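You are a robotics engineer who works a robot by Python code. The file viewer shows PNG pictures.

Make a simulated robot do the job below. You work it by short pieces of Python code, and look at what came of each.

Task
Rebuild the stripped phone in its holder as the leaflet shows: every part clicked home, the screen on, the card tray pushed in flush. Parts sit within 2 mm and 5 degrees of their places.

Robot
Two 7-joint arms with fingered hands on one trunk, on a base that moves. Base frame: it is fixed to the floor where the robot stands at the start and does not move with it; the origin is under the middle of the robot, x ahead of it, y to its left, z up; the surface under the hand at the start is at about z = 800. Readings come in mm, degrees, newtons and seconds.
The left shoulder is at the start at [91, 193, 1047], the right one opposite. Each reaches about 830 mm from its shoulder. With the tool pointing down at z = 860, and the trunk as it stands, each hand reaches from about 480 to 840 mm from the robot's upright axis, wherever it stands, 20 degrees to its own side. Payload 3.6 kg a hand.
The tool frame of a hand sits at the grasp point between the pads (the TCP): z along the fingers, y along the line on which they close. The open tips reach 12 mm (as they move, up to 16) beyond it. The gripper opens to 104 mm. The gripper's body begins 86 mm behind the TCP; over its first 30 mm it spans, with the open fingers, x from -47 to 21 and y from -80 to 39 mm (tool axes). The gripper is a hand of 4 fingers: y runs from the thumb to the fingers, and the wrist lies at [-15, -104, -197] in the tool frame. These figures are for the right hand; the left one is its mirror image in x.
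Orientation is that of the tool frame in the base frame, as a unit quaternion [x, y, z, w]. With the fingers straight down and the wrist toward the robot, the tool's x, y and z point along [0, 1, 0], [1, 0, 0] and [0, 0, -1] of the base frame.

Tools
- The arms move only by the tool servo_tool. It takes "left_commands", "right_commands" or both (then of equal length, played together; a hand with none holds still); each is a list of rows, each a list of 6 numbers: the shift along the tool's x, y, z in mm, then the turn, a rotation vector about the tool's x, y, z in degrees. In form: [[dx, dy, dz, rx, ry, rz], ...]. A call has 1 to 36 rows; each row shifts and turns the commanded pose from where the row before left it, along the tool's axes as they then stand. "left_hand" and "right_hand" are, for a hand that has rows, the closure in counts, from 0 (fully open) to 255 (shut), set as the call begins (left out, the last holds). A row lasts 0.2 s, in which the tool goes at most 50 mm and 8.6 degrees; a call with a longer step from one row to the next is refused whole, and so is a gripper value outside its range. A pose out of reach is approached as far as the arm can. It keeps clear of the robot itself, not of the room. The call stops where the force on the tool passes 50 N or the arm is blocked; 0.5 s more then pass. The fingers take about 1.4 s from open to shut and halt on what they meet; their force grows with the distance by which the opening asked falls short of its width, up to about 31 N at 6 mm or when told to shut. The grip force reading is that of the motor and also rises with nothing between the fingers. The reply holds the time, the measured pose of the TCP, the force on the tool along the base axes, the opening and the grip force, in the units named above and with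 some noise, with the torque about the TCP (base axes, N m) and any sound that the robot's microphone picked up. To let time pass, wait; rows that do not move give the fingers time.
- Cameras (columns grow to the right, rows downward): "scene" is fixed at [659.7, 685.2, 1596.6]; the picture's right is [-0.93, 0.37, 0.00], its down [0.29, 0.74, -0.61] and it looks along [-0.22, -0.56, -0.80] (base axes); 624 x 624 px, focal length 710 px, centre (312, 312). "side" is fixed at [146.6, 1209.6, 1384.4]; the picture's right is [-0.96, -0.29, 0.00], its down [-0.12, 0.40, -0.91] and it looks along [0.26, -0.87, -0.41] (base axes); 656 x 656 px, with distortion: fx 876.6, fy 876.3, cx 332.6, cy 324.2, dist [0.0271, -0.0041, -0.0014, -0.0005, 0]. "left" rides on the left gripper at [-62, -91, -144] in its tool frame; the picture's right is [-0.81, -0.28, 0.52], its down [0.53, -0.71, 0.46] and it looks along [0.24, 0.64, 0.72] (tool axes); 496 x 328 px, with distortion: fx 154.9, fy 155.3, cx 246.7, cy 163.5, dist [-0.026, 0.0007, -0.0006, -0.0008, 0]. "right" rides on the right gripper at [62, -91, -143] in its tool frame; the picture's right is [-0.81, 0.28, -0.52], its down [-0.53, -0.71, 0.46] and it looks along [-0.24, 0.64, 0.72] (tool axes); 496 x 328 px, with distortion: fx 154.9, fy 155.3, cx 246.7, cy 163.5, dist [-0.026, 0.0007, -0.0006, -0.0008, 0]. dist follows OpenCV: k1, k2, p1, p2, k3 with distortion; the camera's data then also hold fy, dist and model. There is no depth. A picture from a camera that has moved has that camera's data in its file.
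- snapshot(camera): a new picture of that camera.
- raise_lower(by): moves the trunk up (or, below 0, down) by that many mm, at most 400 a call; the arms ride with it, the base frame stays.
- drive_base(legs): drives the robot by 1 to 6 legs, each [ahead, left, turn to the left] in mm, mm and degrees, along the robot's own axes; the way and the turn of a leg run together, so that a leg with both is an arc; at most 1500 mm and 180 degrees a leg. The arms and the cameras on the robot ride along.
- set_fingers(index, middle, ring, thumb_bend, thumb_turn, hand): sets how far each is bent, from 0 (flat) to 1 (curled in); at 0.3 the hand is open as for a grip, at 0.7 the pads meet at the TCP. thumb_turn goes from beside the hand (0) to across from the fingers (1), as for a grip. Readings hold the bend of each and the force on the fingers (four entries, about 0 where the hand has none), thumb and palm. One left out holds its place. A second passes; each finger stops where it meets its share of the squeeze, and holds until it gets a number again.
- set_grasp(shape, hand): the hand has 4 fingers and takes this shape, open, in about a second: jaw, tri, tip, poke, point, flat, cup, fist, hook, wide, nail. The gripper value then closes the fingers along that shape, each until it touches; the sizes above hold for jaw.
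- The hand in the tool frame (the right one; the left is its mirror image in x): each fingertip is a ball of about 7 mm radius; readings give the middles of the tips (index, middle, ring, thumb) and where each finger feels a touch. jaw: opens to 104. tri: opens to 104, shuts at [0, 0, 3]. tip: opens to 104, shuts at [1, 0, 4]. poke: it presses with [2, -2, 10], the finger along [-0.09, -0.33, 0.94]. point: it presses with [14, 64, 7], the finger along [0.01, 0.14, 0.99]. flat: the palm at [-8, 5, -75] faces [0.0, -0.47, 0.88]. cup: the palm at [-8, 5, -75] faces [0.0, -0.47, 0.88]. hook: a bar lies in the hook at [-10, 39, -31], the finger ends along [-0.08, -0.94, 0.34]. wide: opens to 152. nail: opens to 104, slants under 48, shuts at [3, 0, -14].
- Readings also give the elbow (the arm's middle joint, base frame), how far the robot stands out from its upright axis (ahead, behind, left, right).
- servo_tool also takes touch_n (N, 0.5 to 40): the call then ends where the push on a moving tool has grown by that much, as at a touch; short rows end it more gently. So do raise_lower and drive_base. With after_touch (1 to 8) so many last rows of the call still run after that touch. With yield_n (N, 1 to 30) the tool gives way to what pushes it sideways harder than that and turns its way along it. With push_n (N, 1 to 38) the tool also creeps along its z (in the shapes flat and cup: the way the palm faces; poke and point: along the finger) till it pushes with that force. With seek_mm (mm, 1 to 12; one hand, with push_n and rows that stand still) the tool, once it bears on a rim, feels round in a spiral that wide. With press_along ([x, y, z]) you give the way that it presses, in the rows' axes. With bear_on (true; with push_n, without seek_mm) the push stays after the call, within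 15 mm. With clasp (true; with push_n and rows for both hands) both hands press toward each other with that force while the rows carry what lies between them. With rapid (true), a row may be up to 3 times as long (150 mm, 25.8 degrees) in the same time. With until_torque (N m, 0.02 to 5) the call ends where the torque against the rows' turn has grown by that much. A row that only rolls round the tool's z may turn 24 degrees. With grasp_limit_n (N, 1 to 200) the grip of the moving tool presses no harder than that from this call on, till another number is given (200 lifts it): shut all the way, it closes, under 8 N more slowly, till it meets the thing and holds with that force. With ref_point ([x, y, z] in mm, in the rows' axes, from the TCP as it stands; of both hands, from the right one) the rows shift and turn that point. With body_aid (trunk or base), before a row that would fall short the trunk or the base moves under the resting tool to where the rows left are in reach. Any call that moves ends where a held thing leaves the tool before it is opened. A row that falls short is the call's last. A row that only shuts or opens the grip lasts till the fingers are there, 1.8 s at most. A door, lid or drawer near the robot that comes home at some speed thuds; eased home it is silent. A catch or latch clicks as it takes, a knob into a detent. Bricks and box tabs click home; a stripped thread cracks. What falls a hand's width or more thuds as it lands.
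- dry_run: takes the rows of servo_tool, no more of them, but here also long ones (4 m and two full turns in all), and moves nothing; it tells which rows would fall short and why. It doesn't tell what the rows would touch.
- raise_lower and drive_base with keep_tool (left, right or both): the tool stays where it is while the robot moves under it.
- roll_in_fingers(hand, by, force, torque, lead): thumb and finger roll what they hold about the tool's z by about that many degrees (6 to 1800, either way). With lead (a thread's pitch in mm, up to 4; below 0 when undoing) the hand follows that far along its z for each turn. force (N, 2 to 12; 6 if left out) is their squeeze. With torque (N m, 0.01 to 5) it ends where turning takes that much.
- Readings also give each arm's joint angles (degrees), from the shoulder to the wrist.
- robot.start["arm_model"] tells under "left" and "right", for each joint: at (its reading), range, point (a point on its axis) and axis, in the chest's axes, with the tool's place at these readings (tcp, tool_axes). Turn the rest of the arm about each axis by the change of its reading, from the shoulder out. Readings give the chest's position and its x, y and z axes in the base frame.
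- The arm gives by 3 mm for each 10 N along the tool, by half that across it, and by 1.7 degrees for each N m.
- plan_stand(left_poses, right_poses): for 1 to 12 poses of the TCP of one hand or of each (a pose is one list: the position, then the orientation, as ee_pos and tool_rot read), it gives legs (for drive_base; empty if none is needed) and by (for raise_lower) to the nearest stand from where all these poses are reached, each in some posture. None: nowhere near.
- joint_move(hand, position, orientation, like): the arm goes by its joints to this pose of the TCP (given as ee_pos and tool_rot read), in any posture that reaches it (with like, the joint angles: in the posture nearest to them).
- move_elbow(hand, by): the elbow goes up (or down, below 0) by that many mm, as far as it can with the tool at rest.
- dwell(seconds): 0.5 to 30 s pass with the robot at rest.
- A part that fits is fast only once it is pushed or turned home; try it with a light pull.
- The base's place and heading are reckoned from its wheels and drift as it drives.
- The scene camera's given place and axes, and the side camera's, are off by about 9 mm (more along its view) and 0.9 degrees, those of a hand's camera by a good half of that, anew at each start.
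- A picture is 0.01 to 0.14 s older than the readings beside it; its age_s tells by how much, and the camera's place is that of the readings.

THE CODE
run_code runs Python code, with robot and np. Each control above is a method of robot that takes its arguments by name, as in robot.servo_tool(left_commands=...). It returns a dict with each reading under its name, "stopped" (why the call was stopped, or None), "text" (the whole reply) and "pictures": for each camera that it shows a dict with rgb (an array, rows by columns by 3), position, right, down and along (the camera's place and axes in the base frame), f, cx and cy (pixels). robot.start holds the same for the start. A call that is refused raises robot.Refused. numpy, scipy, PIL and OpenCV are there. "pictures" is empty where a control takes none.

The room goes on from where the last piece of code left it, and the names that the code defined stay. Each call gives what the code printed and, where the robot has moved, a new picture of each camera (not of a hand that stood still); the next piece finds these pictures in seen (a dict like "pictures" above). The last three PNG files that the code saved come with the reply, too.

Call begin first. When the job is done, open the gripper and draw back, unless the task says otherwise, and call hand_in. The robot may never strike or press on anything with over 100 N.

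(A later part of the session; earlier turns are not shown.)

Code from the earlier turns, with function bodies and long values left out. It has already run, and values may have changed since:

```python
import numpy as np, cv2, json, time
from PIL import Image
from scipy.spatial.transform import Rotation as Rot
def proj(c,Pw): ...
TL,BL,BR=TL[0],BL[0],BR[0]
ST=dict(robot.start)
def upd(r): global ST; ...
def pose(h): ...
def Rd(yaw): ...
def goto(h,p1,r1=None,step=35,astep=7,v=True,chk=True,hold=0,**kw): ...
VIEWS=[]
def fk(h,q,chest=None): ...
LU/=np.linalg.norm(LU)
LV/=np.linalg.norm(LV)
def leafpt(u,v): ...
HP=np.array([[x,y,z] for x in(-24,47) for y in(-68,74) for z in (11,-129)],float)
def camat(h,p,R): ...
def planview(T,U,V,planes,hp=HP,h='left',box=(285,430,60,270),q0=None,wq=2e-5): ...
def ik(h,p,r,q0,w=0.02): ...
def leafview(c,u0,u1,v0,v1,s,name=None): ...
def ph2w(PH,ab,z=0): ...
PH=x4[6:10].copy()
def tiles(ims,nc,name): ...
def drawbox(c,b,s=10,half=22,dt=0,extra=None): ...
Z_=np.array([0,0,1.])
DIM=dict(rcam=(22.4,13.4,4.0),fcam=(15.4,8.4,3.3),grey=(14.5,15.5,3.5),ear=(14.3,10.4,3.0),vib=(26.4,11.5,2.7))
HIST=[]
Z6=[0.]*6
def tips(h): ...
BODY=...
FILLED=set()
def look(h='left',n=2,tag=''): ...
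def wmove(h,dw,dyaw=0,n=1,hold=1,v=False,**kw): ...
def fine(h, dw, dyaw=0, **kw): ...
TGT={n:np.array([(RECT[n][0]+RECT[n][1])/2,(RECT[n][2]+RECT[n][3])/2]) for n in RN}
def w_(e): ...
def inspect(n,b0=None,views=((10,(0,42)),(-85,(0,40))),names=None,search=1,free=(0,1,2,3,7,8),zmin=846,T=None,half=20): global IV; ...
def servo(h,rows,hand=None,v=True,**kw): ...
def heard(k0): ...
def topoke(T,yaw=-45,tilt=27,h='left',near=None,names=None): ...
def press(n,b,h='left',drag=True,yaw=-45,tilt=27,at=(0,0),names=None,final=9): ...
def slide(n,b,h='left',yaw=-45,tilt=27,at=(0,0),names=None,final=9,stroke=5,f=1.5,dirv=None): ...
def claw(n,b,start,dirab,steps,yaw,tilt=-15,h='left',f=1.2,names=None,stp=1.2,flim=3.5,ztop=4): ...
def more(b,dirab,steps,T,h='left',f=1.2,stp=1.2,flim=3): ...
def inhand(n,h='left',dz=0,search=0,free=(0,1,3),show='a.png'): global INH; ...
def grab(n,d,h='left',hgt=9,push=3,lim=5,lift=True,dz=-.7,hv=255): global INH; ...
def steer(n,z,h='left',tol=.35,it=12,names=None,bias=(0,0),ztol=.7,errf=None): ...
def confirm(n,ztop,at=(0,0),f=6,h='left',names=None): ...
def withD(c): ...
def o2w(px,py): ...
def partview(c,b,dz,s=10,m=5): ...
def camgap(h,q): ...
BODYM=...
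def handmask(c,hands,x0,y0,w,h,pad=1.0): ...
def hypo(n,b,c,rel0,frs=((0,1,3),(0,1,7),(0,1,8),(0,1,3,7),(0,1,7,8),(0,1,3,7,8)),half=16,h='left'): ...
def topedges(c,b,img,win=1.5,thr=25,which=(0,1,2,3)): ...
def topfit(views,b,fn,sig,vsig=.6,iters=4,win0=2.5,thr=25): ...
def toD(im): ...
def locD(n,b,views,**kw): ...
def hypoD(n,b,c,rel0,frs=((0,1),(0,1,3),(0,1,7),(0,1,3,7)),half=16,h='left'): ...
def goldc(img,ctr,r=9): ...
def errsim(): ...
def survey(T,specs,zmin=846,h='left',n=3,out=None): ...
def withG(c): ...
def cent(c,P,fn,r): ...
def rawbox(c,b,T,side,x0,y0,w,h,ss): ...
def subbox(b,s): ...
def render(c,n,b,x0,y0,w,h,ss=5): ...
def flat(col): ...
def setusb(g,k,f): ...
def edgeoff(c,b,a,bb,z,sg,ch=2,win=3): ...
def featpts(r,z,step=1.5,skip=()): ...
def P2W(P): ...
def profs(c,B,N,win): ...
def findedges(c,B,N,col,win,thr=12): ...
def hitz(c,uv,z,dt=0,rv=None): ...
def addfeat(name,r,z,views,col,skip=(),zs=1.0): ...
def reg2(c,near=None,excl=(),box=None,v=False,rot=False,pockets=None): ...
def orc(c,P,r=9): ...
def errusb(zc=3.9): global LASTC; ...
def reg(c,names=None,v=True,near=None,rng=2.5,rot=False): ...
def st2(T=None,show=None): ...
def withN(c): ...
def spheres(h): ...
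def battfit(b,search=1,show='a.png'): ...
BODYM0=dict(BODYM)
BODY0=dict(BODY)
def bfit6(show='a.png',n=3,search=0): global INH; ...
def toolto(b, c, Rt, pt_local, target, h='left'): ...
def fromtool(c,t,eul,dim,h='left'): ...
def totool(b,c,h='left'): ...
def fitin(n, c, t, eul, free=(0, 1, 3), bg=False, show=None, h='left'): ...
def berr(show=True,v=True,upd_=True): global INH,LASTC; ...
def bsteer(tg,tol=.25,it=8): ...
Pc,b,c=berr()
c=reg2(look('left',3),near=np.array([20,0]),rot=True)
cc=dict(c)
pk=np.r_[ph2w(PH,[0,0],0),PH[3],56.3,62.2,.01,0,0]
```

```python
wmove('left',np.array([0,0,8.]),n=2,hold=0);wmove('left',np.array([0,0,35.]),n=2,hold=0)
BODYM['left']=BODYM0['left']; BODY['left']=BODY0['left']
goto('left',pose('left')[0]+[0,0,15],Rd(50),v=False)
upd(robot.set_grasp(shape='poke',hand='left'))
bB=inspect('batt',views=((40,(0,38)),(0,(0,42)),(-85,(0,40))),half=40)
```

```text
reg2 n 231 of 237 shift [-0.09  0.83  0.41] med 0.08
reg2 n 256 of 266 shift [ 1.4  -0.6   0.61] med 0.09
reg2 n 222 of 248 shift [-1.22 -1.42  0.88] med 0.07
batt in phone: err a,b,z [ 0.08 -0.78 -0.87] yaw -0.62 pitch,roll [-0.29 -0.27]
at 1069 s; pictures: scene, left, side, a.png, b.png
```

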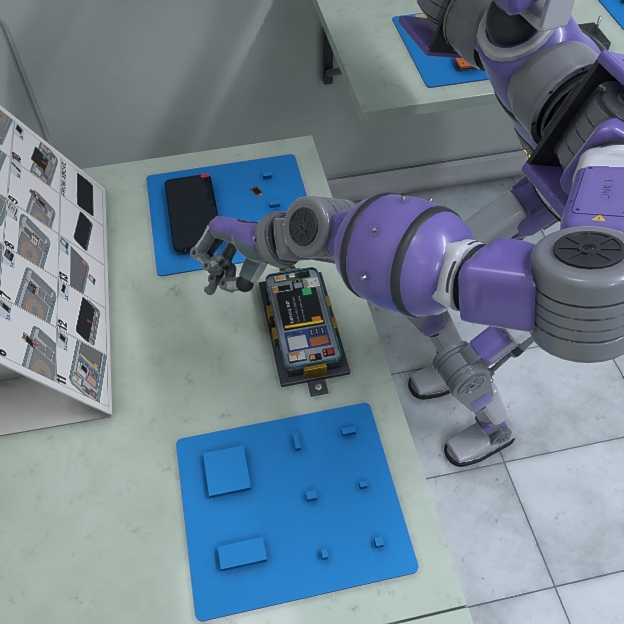

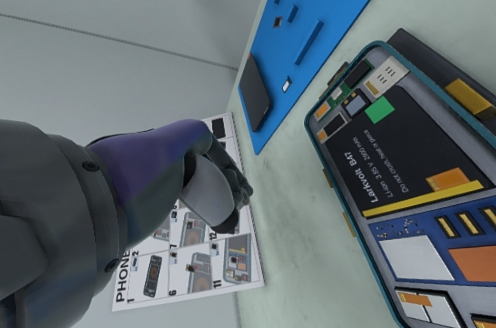

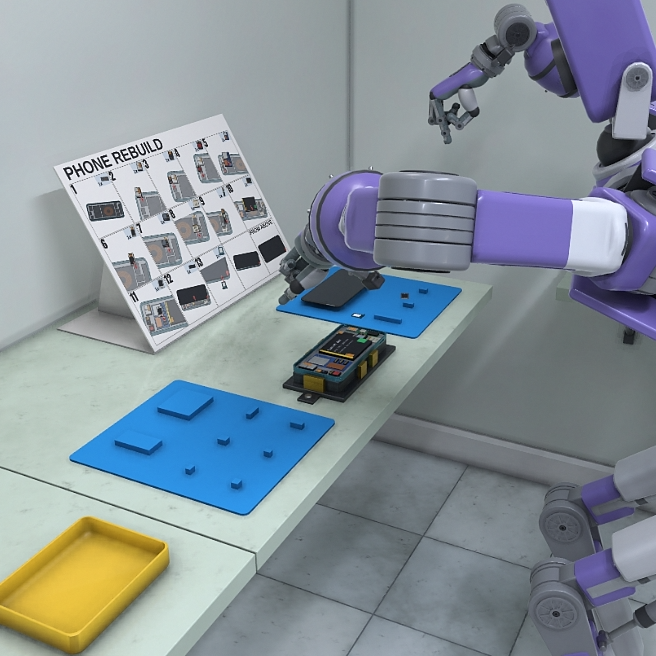

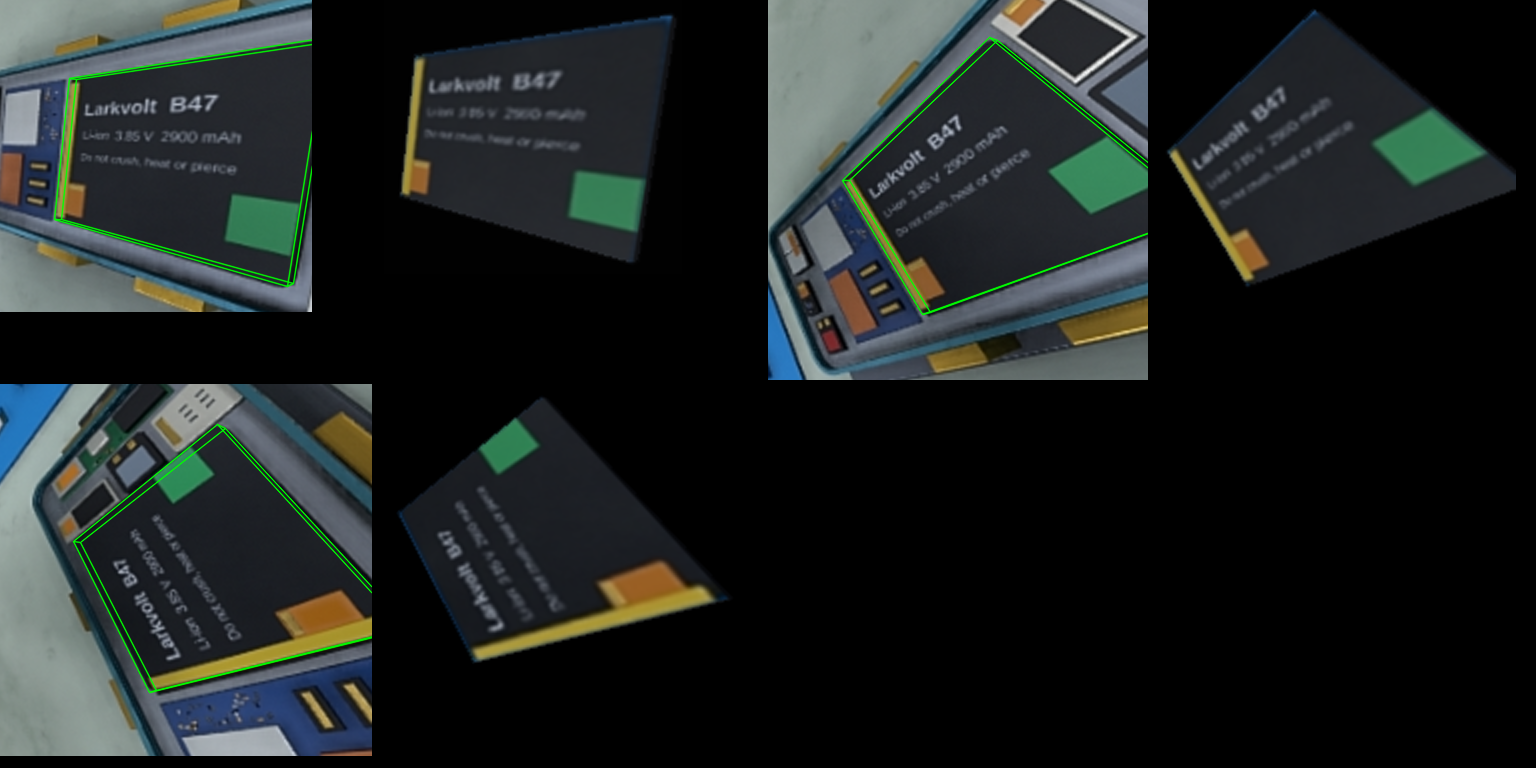

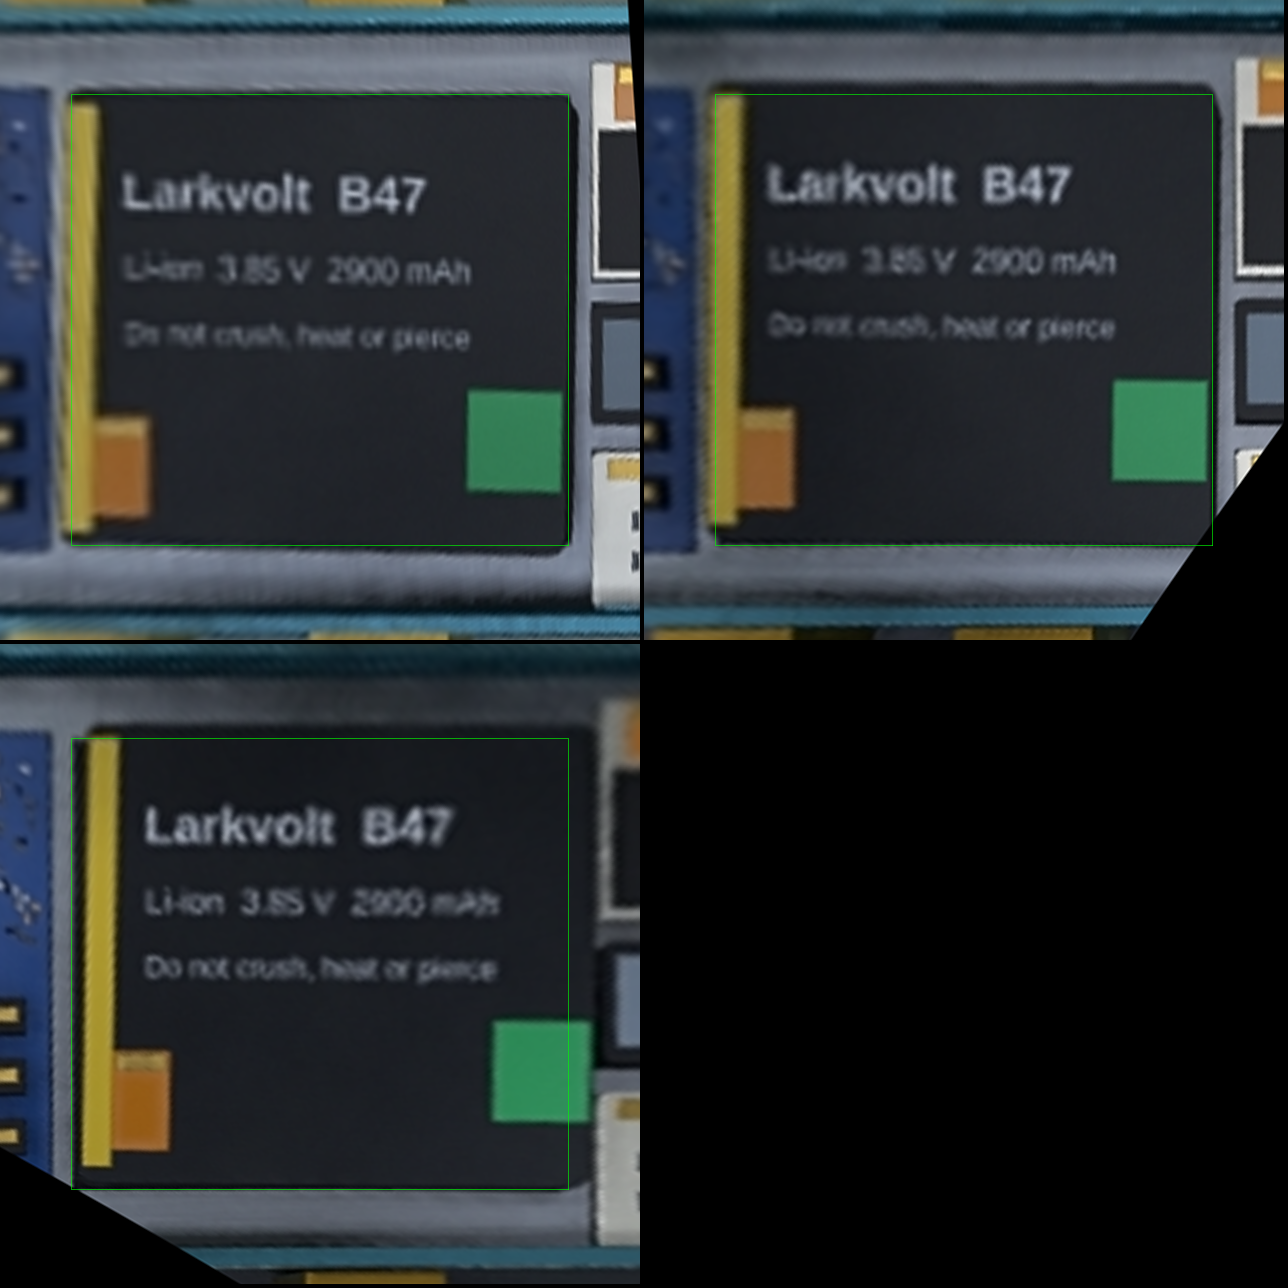

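```python
hd=press('batt',bB,drag=False,final=0)
```

```text
t=1075.9 pos=[468.0, 129.9, 840.3] F=[0.3, 0.0, 1.9] w=0.1 gf=0.0 STOP: stopped in row 8 (left hand): the force on the tool changed by as much as was asked; the commanded pose now li | left_touch: [[-2.4, -1.6, 7.6], None, None, None] | heard: snap
   tip [ 0.61 -0.05 -0.3 ] F [0.3  0.05 1.9 ] 1.0 [[-2.4, -1.6, 7.6], None, None, None]
HEARD [(1075.9, 'snap')]
at 1078 s; pictures: scene, left, side
```

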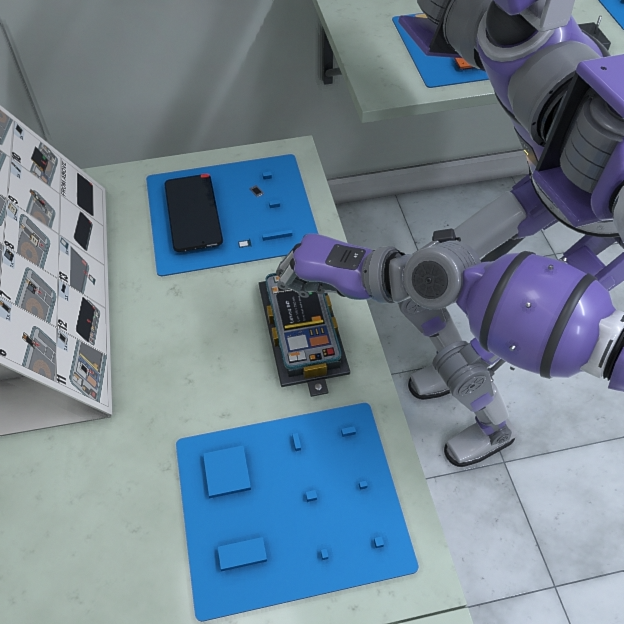

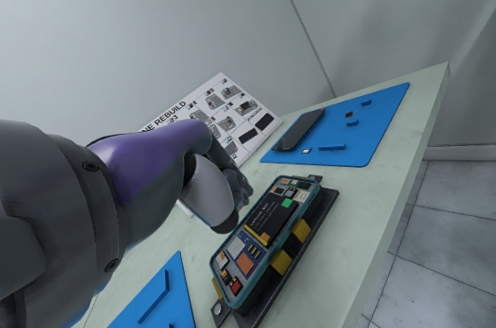

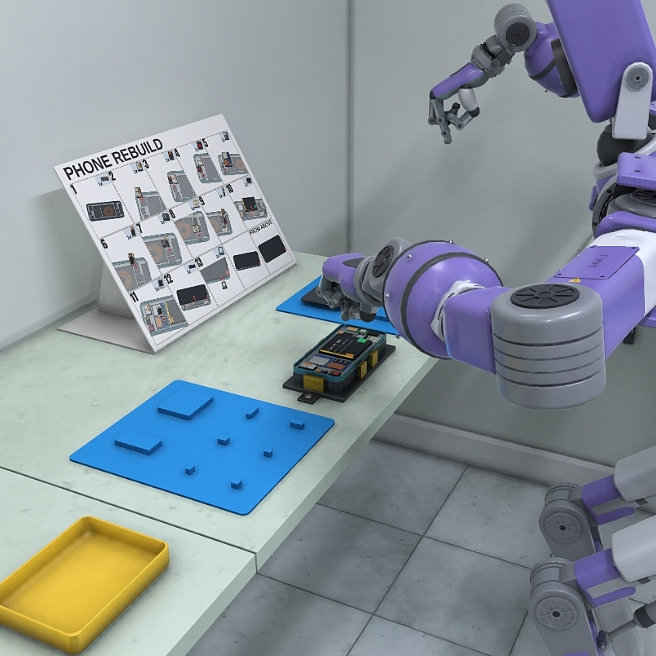

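```python
bB=inspect('batt',views=((-85,(0,40)),(0,(0,42)),(40,(0,38))),half=40);IVbatt=list(IV)
import os
print([f for f in os.listdir('.') if f.endswith('.png')])
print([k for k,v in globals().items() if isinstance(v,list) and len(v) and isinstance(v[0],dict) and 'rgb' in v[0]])
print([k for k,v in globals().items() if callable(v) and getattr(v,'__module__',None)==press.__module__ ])
```

```text
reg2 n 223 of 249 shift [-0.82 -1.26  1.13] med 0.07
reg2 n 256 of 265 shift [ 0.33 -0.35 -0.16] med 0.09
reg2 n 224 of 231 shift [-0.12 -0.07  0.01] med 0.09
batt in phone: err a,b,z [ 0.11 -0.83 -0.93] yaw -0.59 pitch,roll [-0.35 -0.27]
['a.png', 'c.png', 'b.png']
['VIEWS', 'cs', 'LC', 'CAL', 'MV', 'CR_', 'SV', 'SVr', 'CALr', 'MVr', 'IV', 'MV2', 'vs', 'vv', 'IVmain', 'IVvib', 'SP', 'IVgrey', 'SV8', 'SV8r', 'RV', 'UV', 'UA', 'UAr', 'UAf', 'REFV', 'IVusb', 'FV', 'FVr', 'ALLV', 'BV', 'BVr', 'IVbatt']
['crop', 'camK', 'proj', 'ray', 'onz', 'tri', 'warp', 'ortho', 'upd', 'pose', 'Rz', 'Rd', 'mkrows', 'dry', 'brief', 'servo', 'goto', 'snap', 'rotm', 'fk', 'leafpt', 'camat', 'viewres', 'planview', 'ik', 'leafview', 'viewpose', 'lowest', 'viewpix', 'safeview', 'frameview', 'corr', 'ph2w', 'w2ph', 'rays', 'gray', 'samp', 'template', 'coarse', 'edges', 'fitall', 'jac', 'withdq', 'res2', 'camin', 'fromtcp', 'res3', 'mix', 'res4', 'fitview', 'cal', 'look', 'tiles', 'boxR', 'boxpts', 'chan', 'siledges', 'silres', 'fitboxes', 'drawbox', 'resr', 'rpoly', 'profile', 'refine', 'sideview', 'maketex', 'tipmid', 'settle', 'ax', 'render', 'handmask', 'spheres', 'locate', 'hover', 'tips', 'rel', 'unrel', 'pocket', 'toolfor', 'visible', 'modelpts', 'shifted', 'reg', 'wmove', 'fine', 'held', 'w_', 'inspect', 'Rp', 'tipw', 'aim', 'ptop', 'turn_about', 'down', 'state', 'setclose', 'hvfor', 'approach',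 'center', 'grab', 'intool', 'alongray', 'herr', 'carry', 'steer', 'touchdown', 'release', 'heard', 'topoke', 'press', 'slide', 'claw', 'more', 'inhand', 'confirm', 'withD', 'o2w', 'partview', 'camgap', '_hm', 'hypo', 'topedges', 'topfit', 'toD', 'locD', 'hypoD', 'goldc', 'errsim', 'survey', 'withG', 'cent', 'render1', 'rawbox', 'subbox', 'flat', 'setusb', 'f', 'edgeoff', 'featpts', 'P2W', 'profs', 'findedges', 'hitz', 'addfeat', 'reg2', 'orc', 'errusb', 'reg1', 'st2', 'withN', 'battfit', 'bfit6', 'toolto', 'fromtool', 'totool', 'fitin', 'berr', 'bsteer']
at 1085 s; pictures: scene, left, side, a.png, b.png
```

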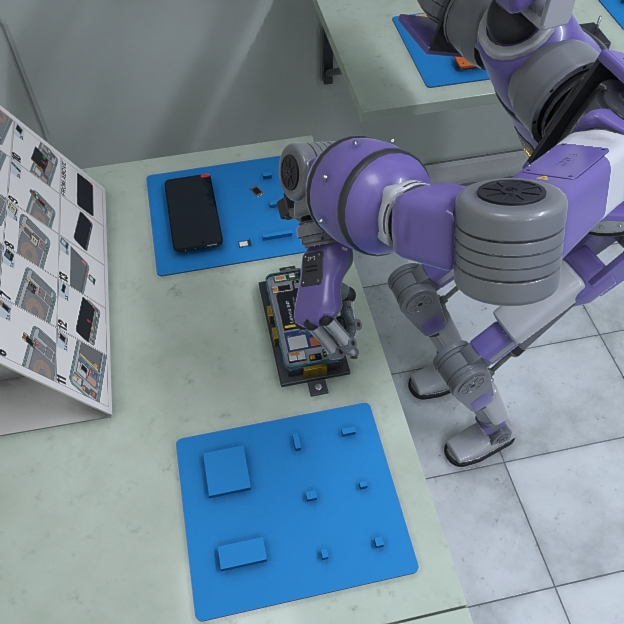

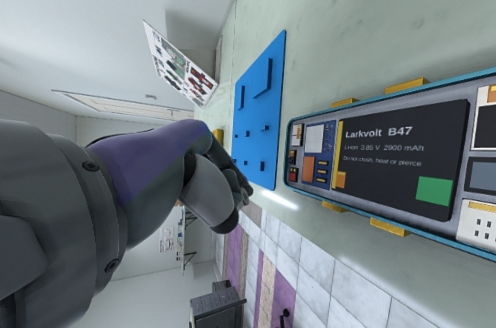

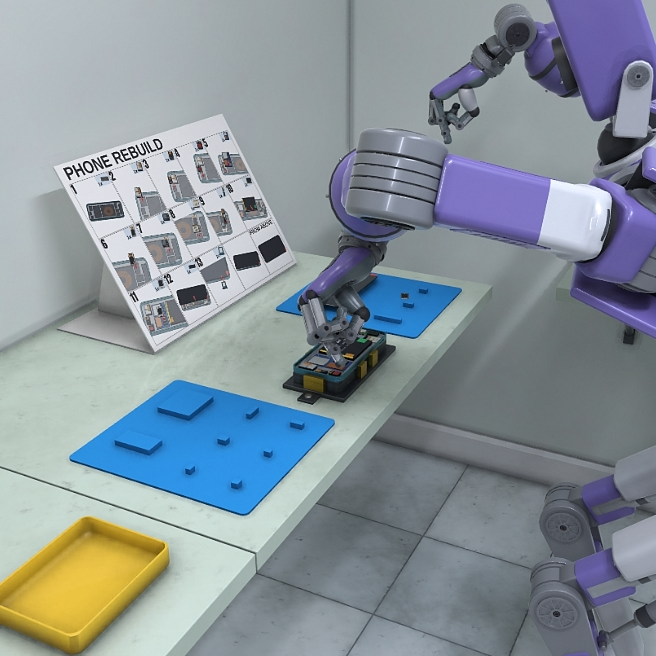

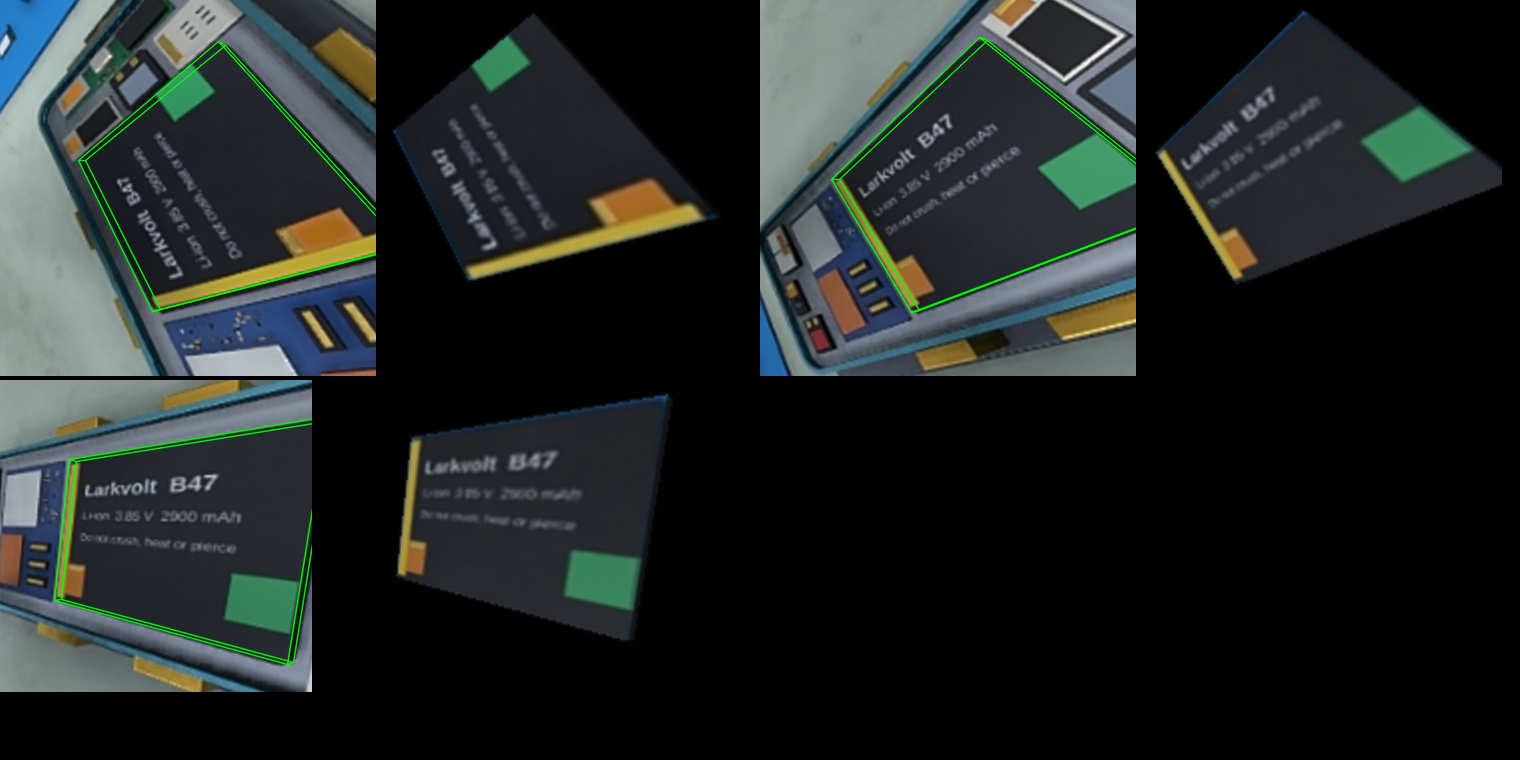

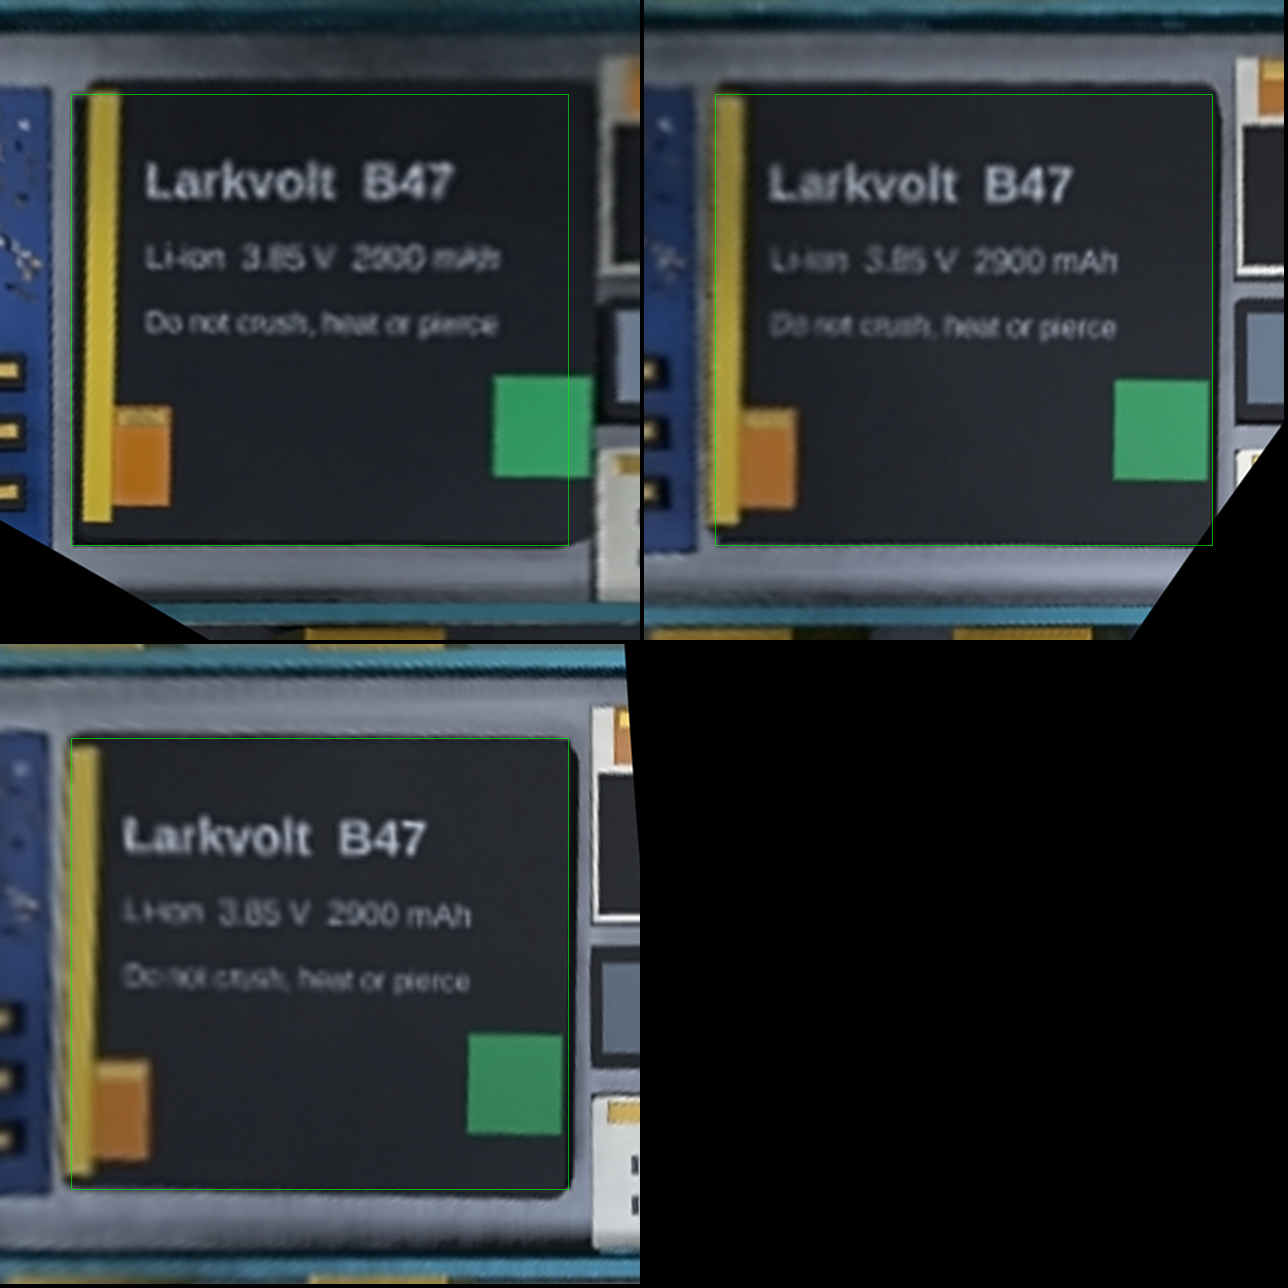

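```python
def bestleaf(u0,u1,v0,v1):
    best=[]
    for i in range(1,11):
        c=VIEWS[i];q=proj(c,np.array([leafpt(u,v) for u in (u0,u1) for v in (v0,v1)]))
        if np.isnan(q).any(): continue
        ok=q[:,0].min()>245 and q[:,0].max()<500 and q[:,1].min()>-5 and q[:,1].max()<333
        ar=abs(np.cross(q[1]-q[0],q[2]-q[0]))
        if ok: best.append((ar,i))
    return sorted(best)[::-1]
ims=[]
for k in range(5):
    u0=8+k*81;bl=bestleaf(u0,u0+82,205,295);print(k,bl)
    if bl: ims.append(leafview(VIEWS[bl[0][1]],u0-4,u0+86,202,297,7))
tiles(ims,3,'a.png')
```

```text
0 [(np.float64(3230.1072019534095), 8), (np.float64(1350.1758224623832), 9)]
1 [(np.float64(3370.4629544727877), 9)]
2 []
3 []
4 []
at 1085 s; pictures: a.png
```

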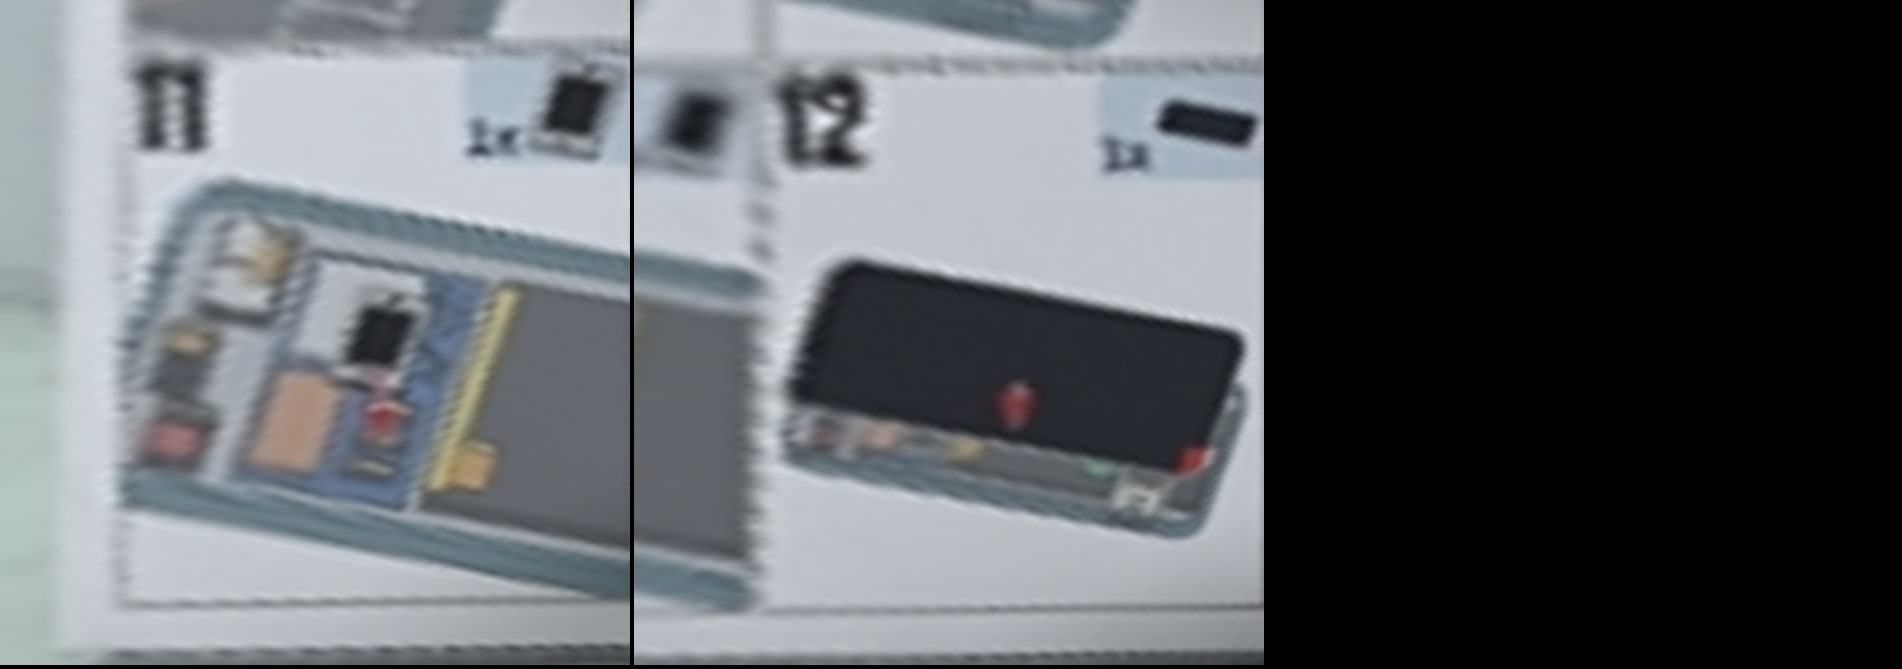

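```python
print(BL,LU,LV,np.cross(LU,LV),leafpt(49,250))
print(pose('left'))
```

```text
[736.08 178.3  813.09] [-0.2  -0.98  0.  ] [-0.47  0.1  -0.88] [ 0.86 -0.17 -0.48] [748.43 125.78 854.31]
(array([439.2, 243.4, 871.2]), Rotation.from_matrix(array([[-0.51,  0.77, -0.39],
                            [ 0.6 ,  0.64,  0.48],
                            [ 0.62,  0.01, -0.78]])))
at 1085 s; pictures: none, as the robot has not moved
```

```python
LN=-np.cross(LU,LV);LN/=np.linalg.norm(LN);print(LN)
planes=[(BL,LN,25),(np.array([0,0,815.]),Z_,20)]
T11=leafpt(42,256)
res_=[]
for yaw in (-85,-40,0,40):
    q0,e=ik('left',np.array([660,150,900.]),Rd(yaw),np.array(ST['left_joint angles']))
    res_.append(planview(T11,LU,LV,planes,q0=q0,box=(330,410,100,230)))
    print('  gap',camgap('left',res_[-1][2]))
```

```text
[-0.86  0.17  0.48]
view [736.88  51.51 955.85] z [ 0.99 -0.17 -0.02] y [-0.16 -0.98  0.07] uv [411.2  230.09] res [2.24 1.56] cl -0.2 q [  91.   34.  -51.   87.   89.  -15. -114.]
  gap (np.float64(94.96446023656605), np.float64(1.0))
view [733.43  52.04 954.23] z [ 0.97 -0.23  0.07] y [-0.23 -0.97 -0.03] uv [411.   205.76] res [2.24 1.63] cl -0.1 q [109.  41. -82.  85.  25.   9. -42.]
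  gap (np.float64(94.91484428784624), np.float64(1.0))
view [706.44 276.27 886.49] z [ 0.28  0.55 -0.78] y [0.81 0.3  0.51] uv [411.25  99.33] res [2.21 1.56] cl -0.3 q [ 136.   33. -116.   88.   28.  -86.   87.]
  gap (np.float64(95.03417825279215), np.float64(1.0))
view [709.26 270.23 888.82] z [ 0.12  0.69 -0.71] y [0.77 0.39 0.51] uv [411.14  99.45] res [2.69 1.94] cl -0.2 q [ 137.   20. -123.   73.   38.  -93.   85.]
  gap (np.float64(95.03299102013716), np.float64(1.0))
at 1085 s; pictures: none, as the robot has not moved
```

```python
def pathclear(h,p1,R1,planes,n=20):
    p0,r0=pose(h);q=np.array(ST[h+'_joint angles']);out=[]
    dr=(r0.inv()*R1).as_rotvec()
    for s in np.linspace(0,1,n):
        p=p0+(p1-p0)*s;R=r0*Rot.from_rotvec(dr*s);q,e=ik(h,p,R,q);a,Rm,J=fk(h,q);c=camat(h,p,R.as_matrix())
        pts=np.vstack([R.apply(HP)+p,c['position'],J[5],J[4],J[3],(J[4]+J[5])/2]);rad=np.r_[np.zeros(len(HP)),25,55,70,75,70]
        out.append([((pts-o)@n_-rad).min() for o,n_,m in planes]+[e])
    return np.array(out),q
p1,R1,q1=res_[3]
pm=p1+LN*50+[0,0,10]
o,q=pathclear('left',pm,R1,planes);print(o.min(0),o[:,2].max(),q.round())
goto('left',pm,R1,v=False,step=25,astep=5);print(ST['left_joint angles'],ST['left_elbow'])
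o,q=pathclear('left',p1,R1,planes);print(o.min(0),o[:,2].max(),q.round())
if o[:,:2].min()>15:
    goto('left',p1,R1,step=10,hold=2,touch_n=4)
cL=look('left',4,'leaf')
Image.fromarray(leafview(cL,0,92,202,297,12)).save('a.png')
```

```text
[79.58 32.16  0.  ] 0.00040671784495405726 [ 148.   23. -131.   89.   46.  -96.   92.]
[147.3, 24.4, -128.4, 88.9, 44.4, -97.5, 89.8] [370.6, 300.6, 1133.8]
[24.78 19.85  0.  ] 0.0002637759055099082 [ 140.   18. -129.   74.   43.  -91.   88.]
t=1090.1 pos=[709.9, 270.6, 888.5] F=[0.2, 0.5, -0.3] w=0.1 gf=0.1 meanF=[-0.15, 0.16, 0.06]
at 1090 s; pictures: scene, left, side, a.png
```

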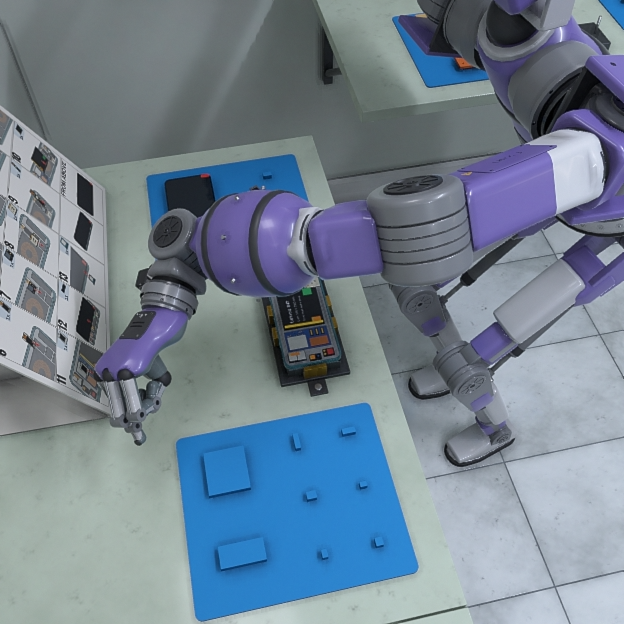

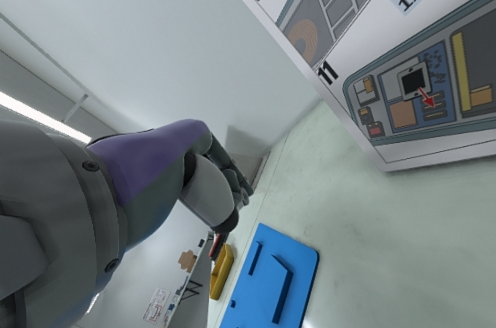

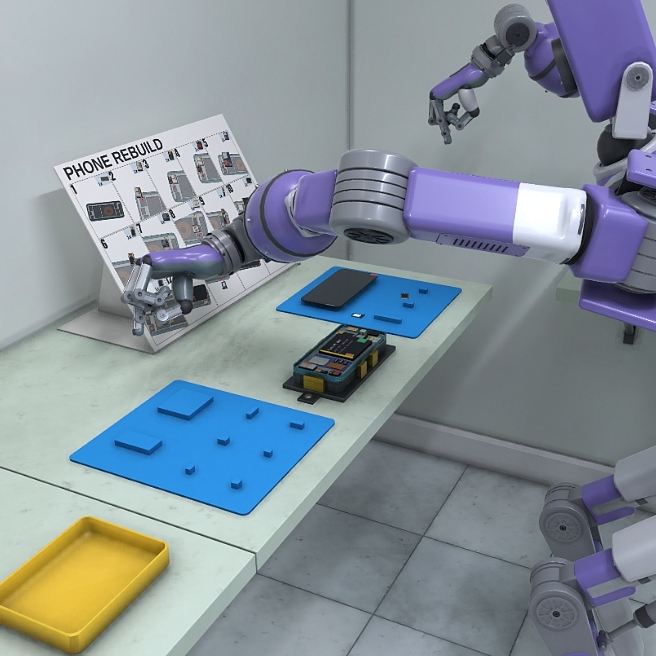

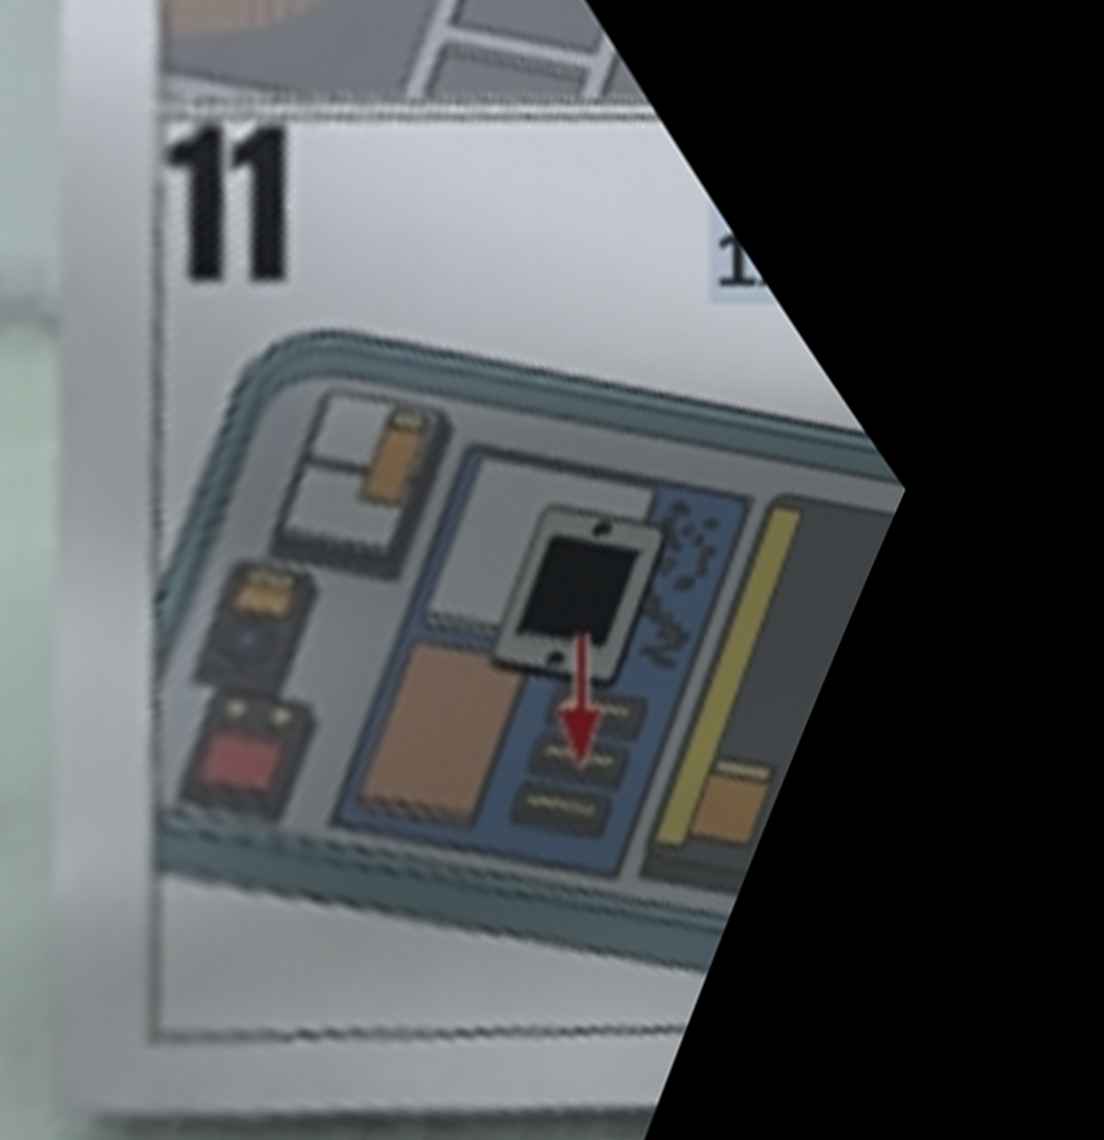

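```python
LCV=[cL];ims=[]
for k in (1,2,3,4):
    pk_=p1+LU*(81*k+8)+LN*12+[0,0,6]
    o,q=pathclear('left',pk_,R1,planes,8);print(k,o.min(0).round(1),o[:,2].max().round(1),q.round())
    if o[:,:2].min()<15 or o[:,2].max()>2: break
    try: goto('left',pk_,R1,step=20,hold=2,v=False)
    except RuntimeError: break
    c=look('left',4,'leaf');LCV.append(c);u0=10+k*80
    ims.append(leafview(c,u0-2,u0+86,205,295,9))
tiles(ims,2,'a.png');print(ST['left_joint angles'],ST['left_elbow'])
```

```text
1 [24.2 19.7  0. ] 0.0 [ 139.   11. -122.   76.   45. -102.   89.]
2 [38.  31.3  0. ] 0.0 [ 136.   -0. -117.   69.   46. -108.   89.]
3 [39.7 31.6  0. ] 0.0 [ 132.  -13. -116.   55.   46. -111.   86.]
4 [39.3 30.6  0. ] 12.3 [ 121.  -23.  -95.   43.   19. -115.   74.]
[126.7, -11.4, -105.3, 55.4, 33.2, -114.6, 80.7] [390.5, 102.2, 1050.7]
at 1094 s; pictures: scene, left, side, a.png
```

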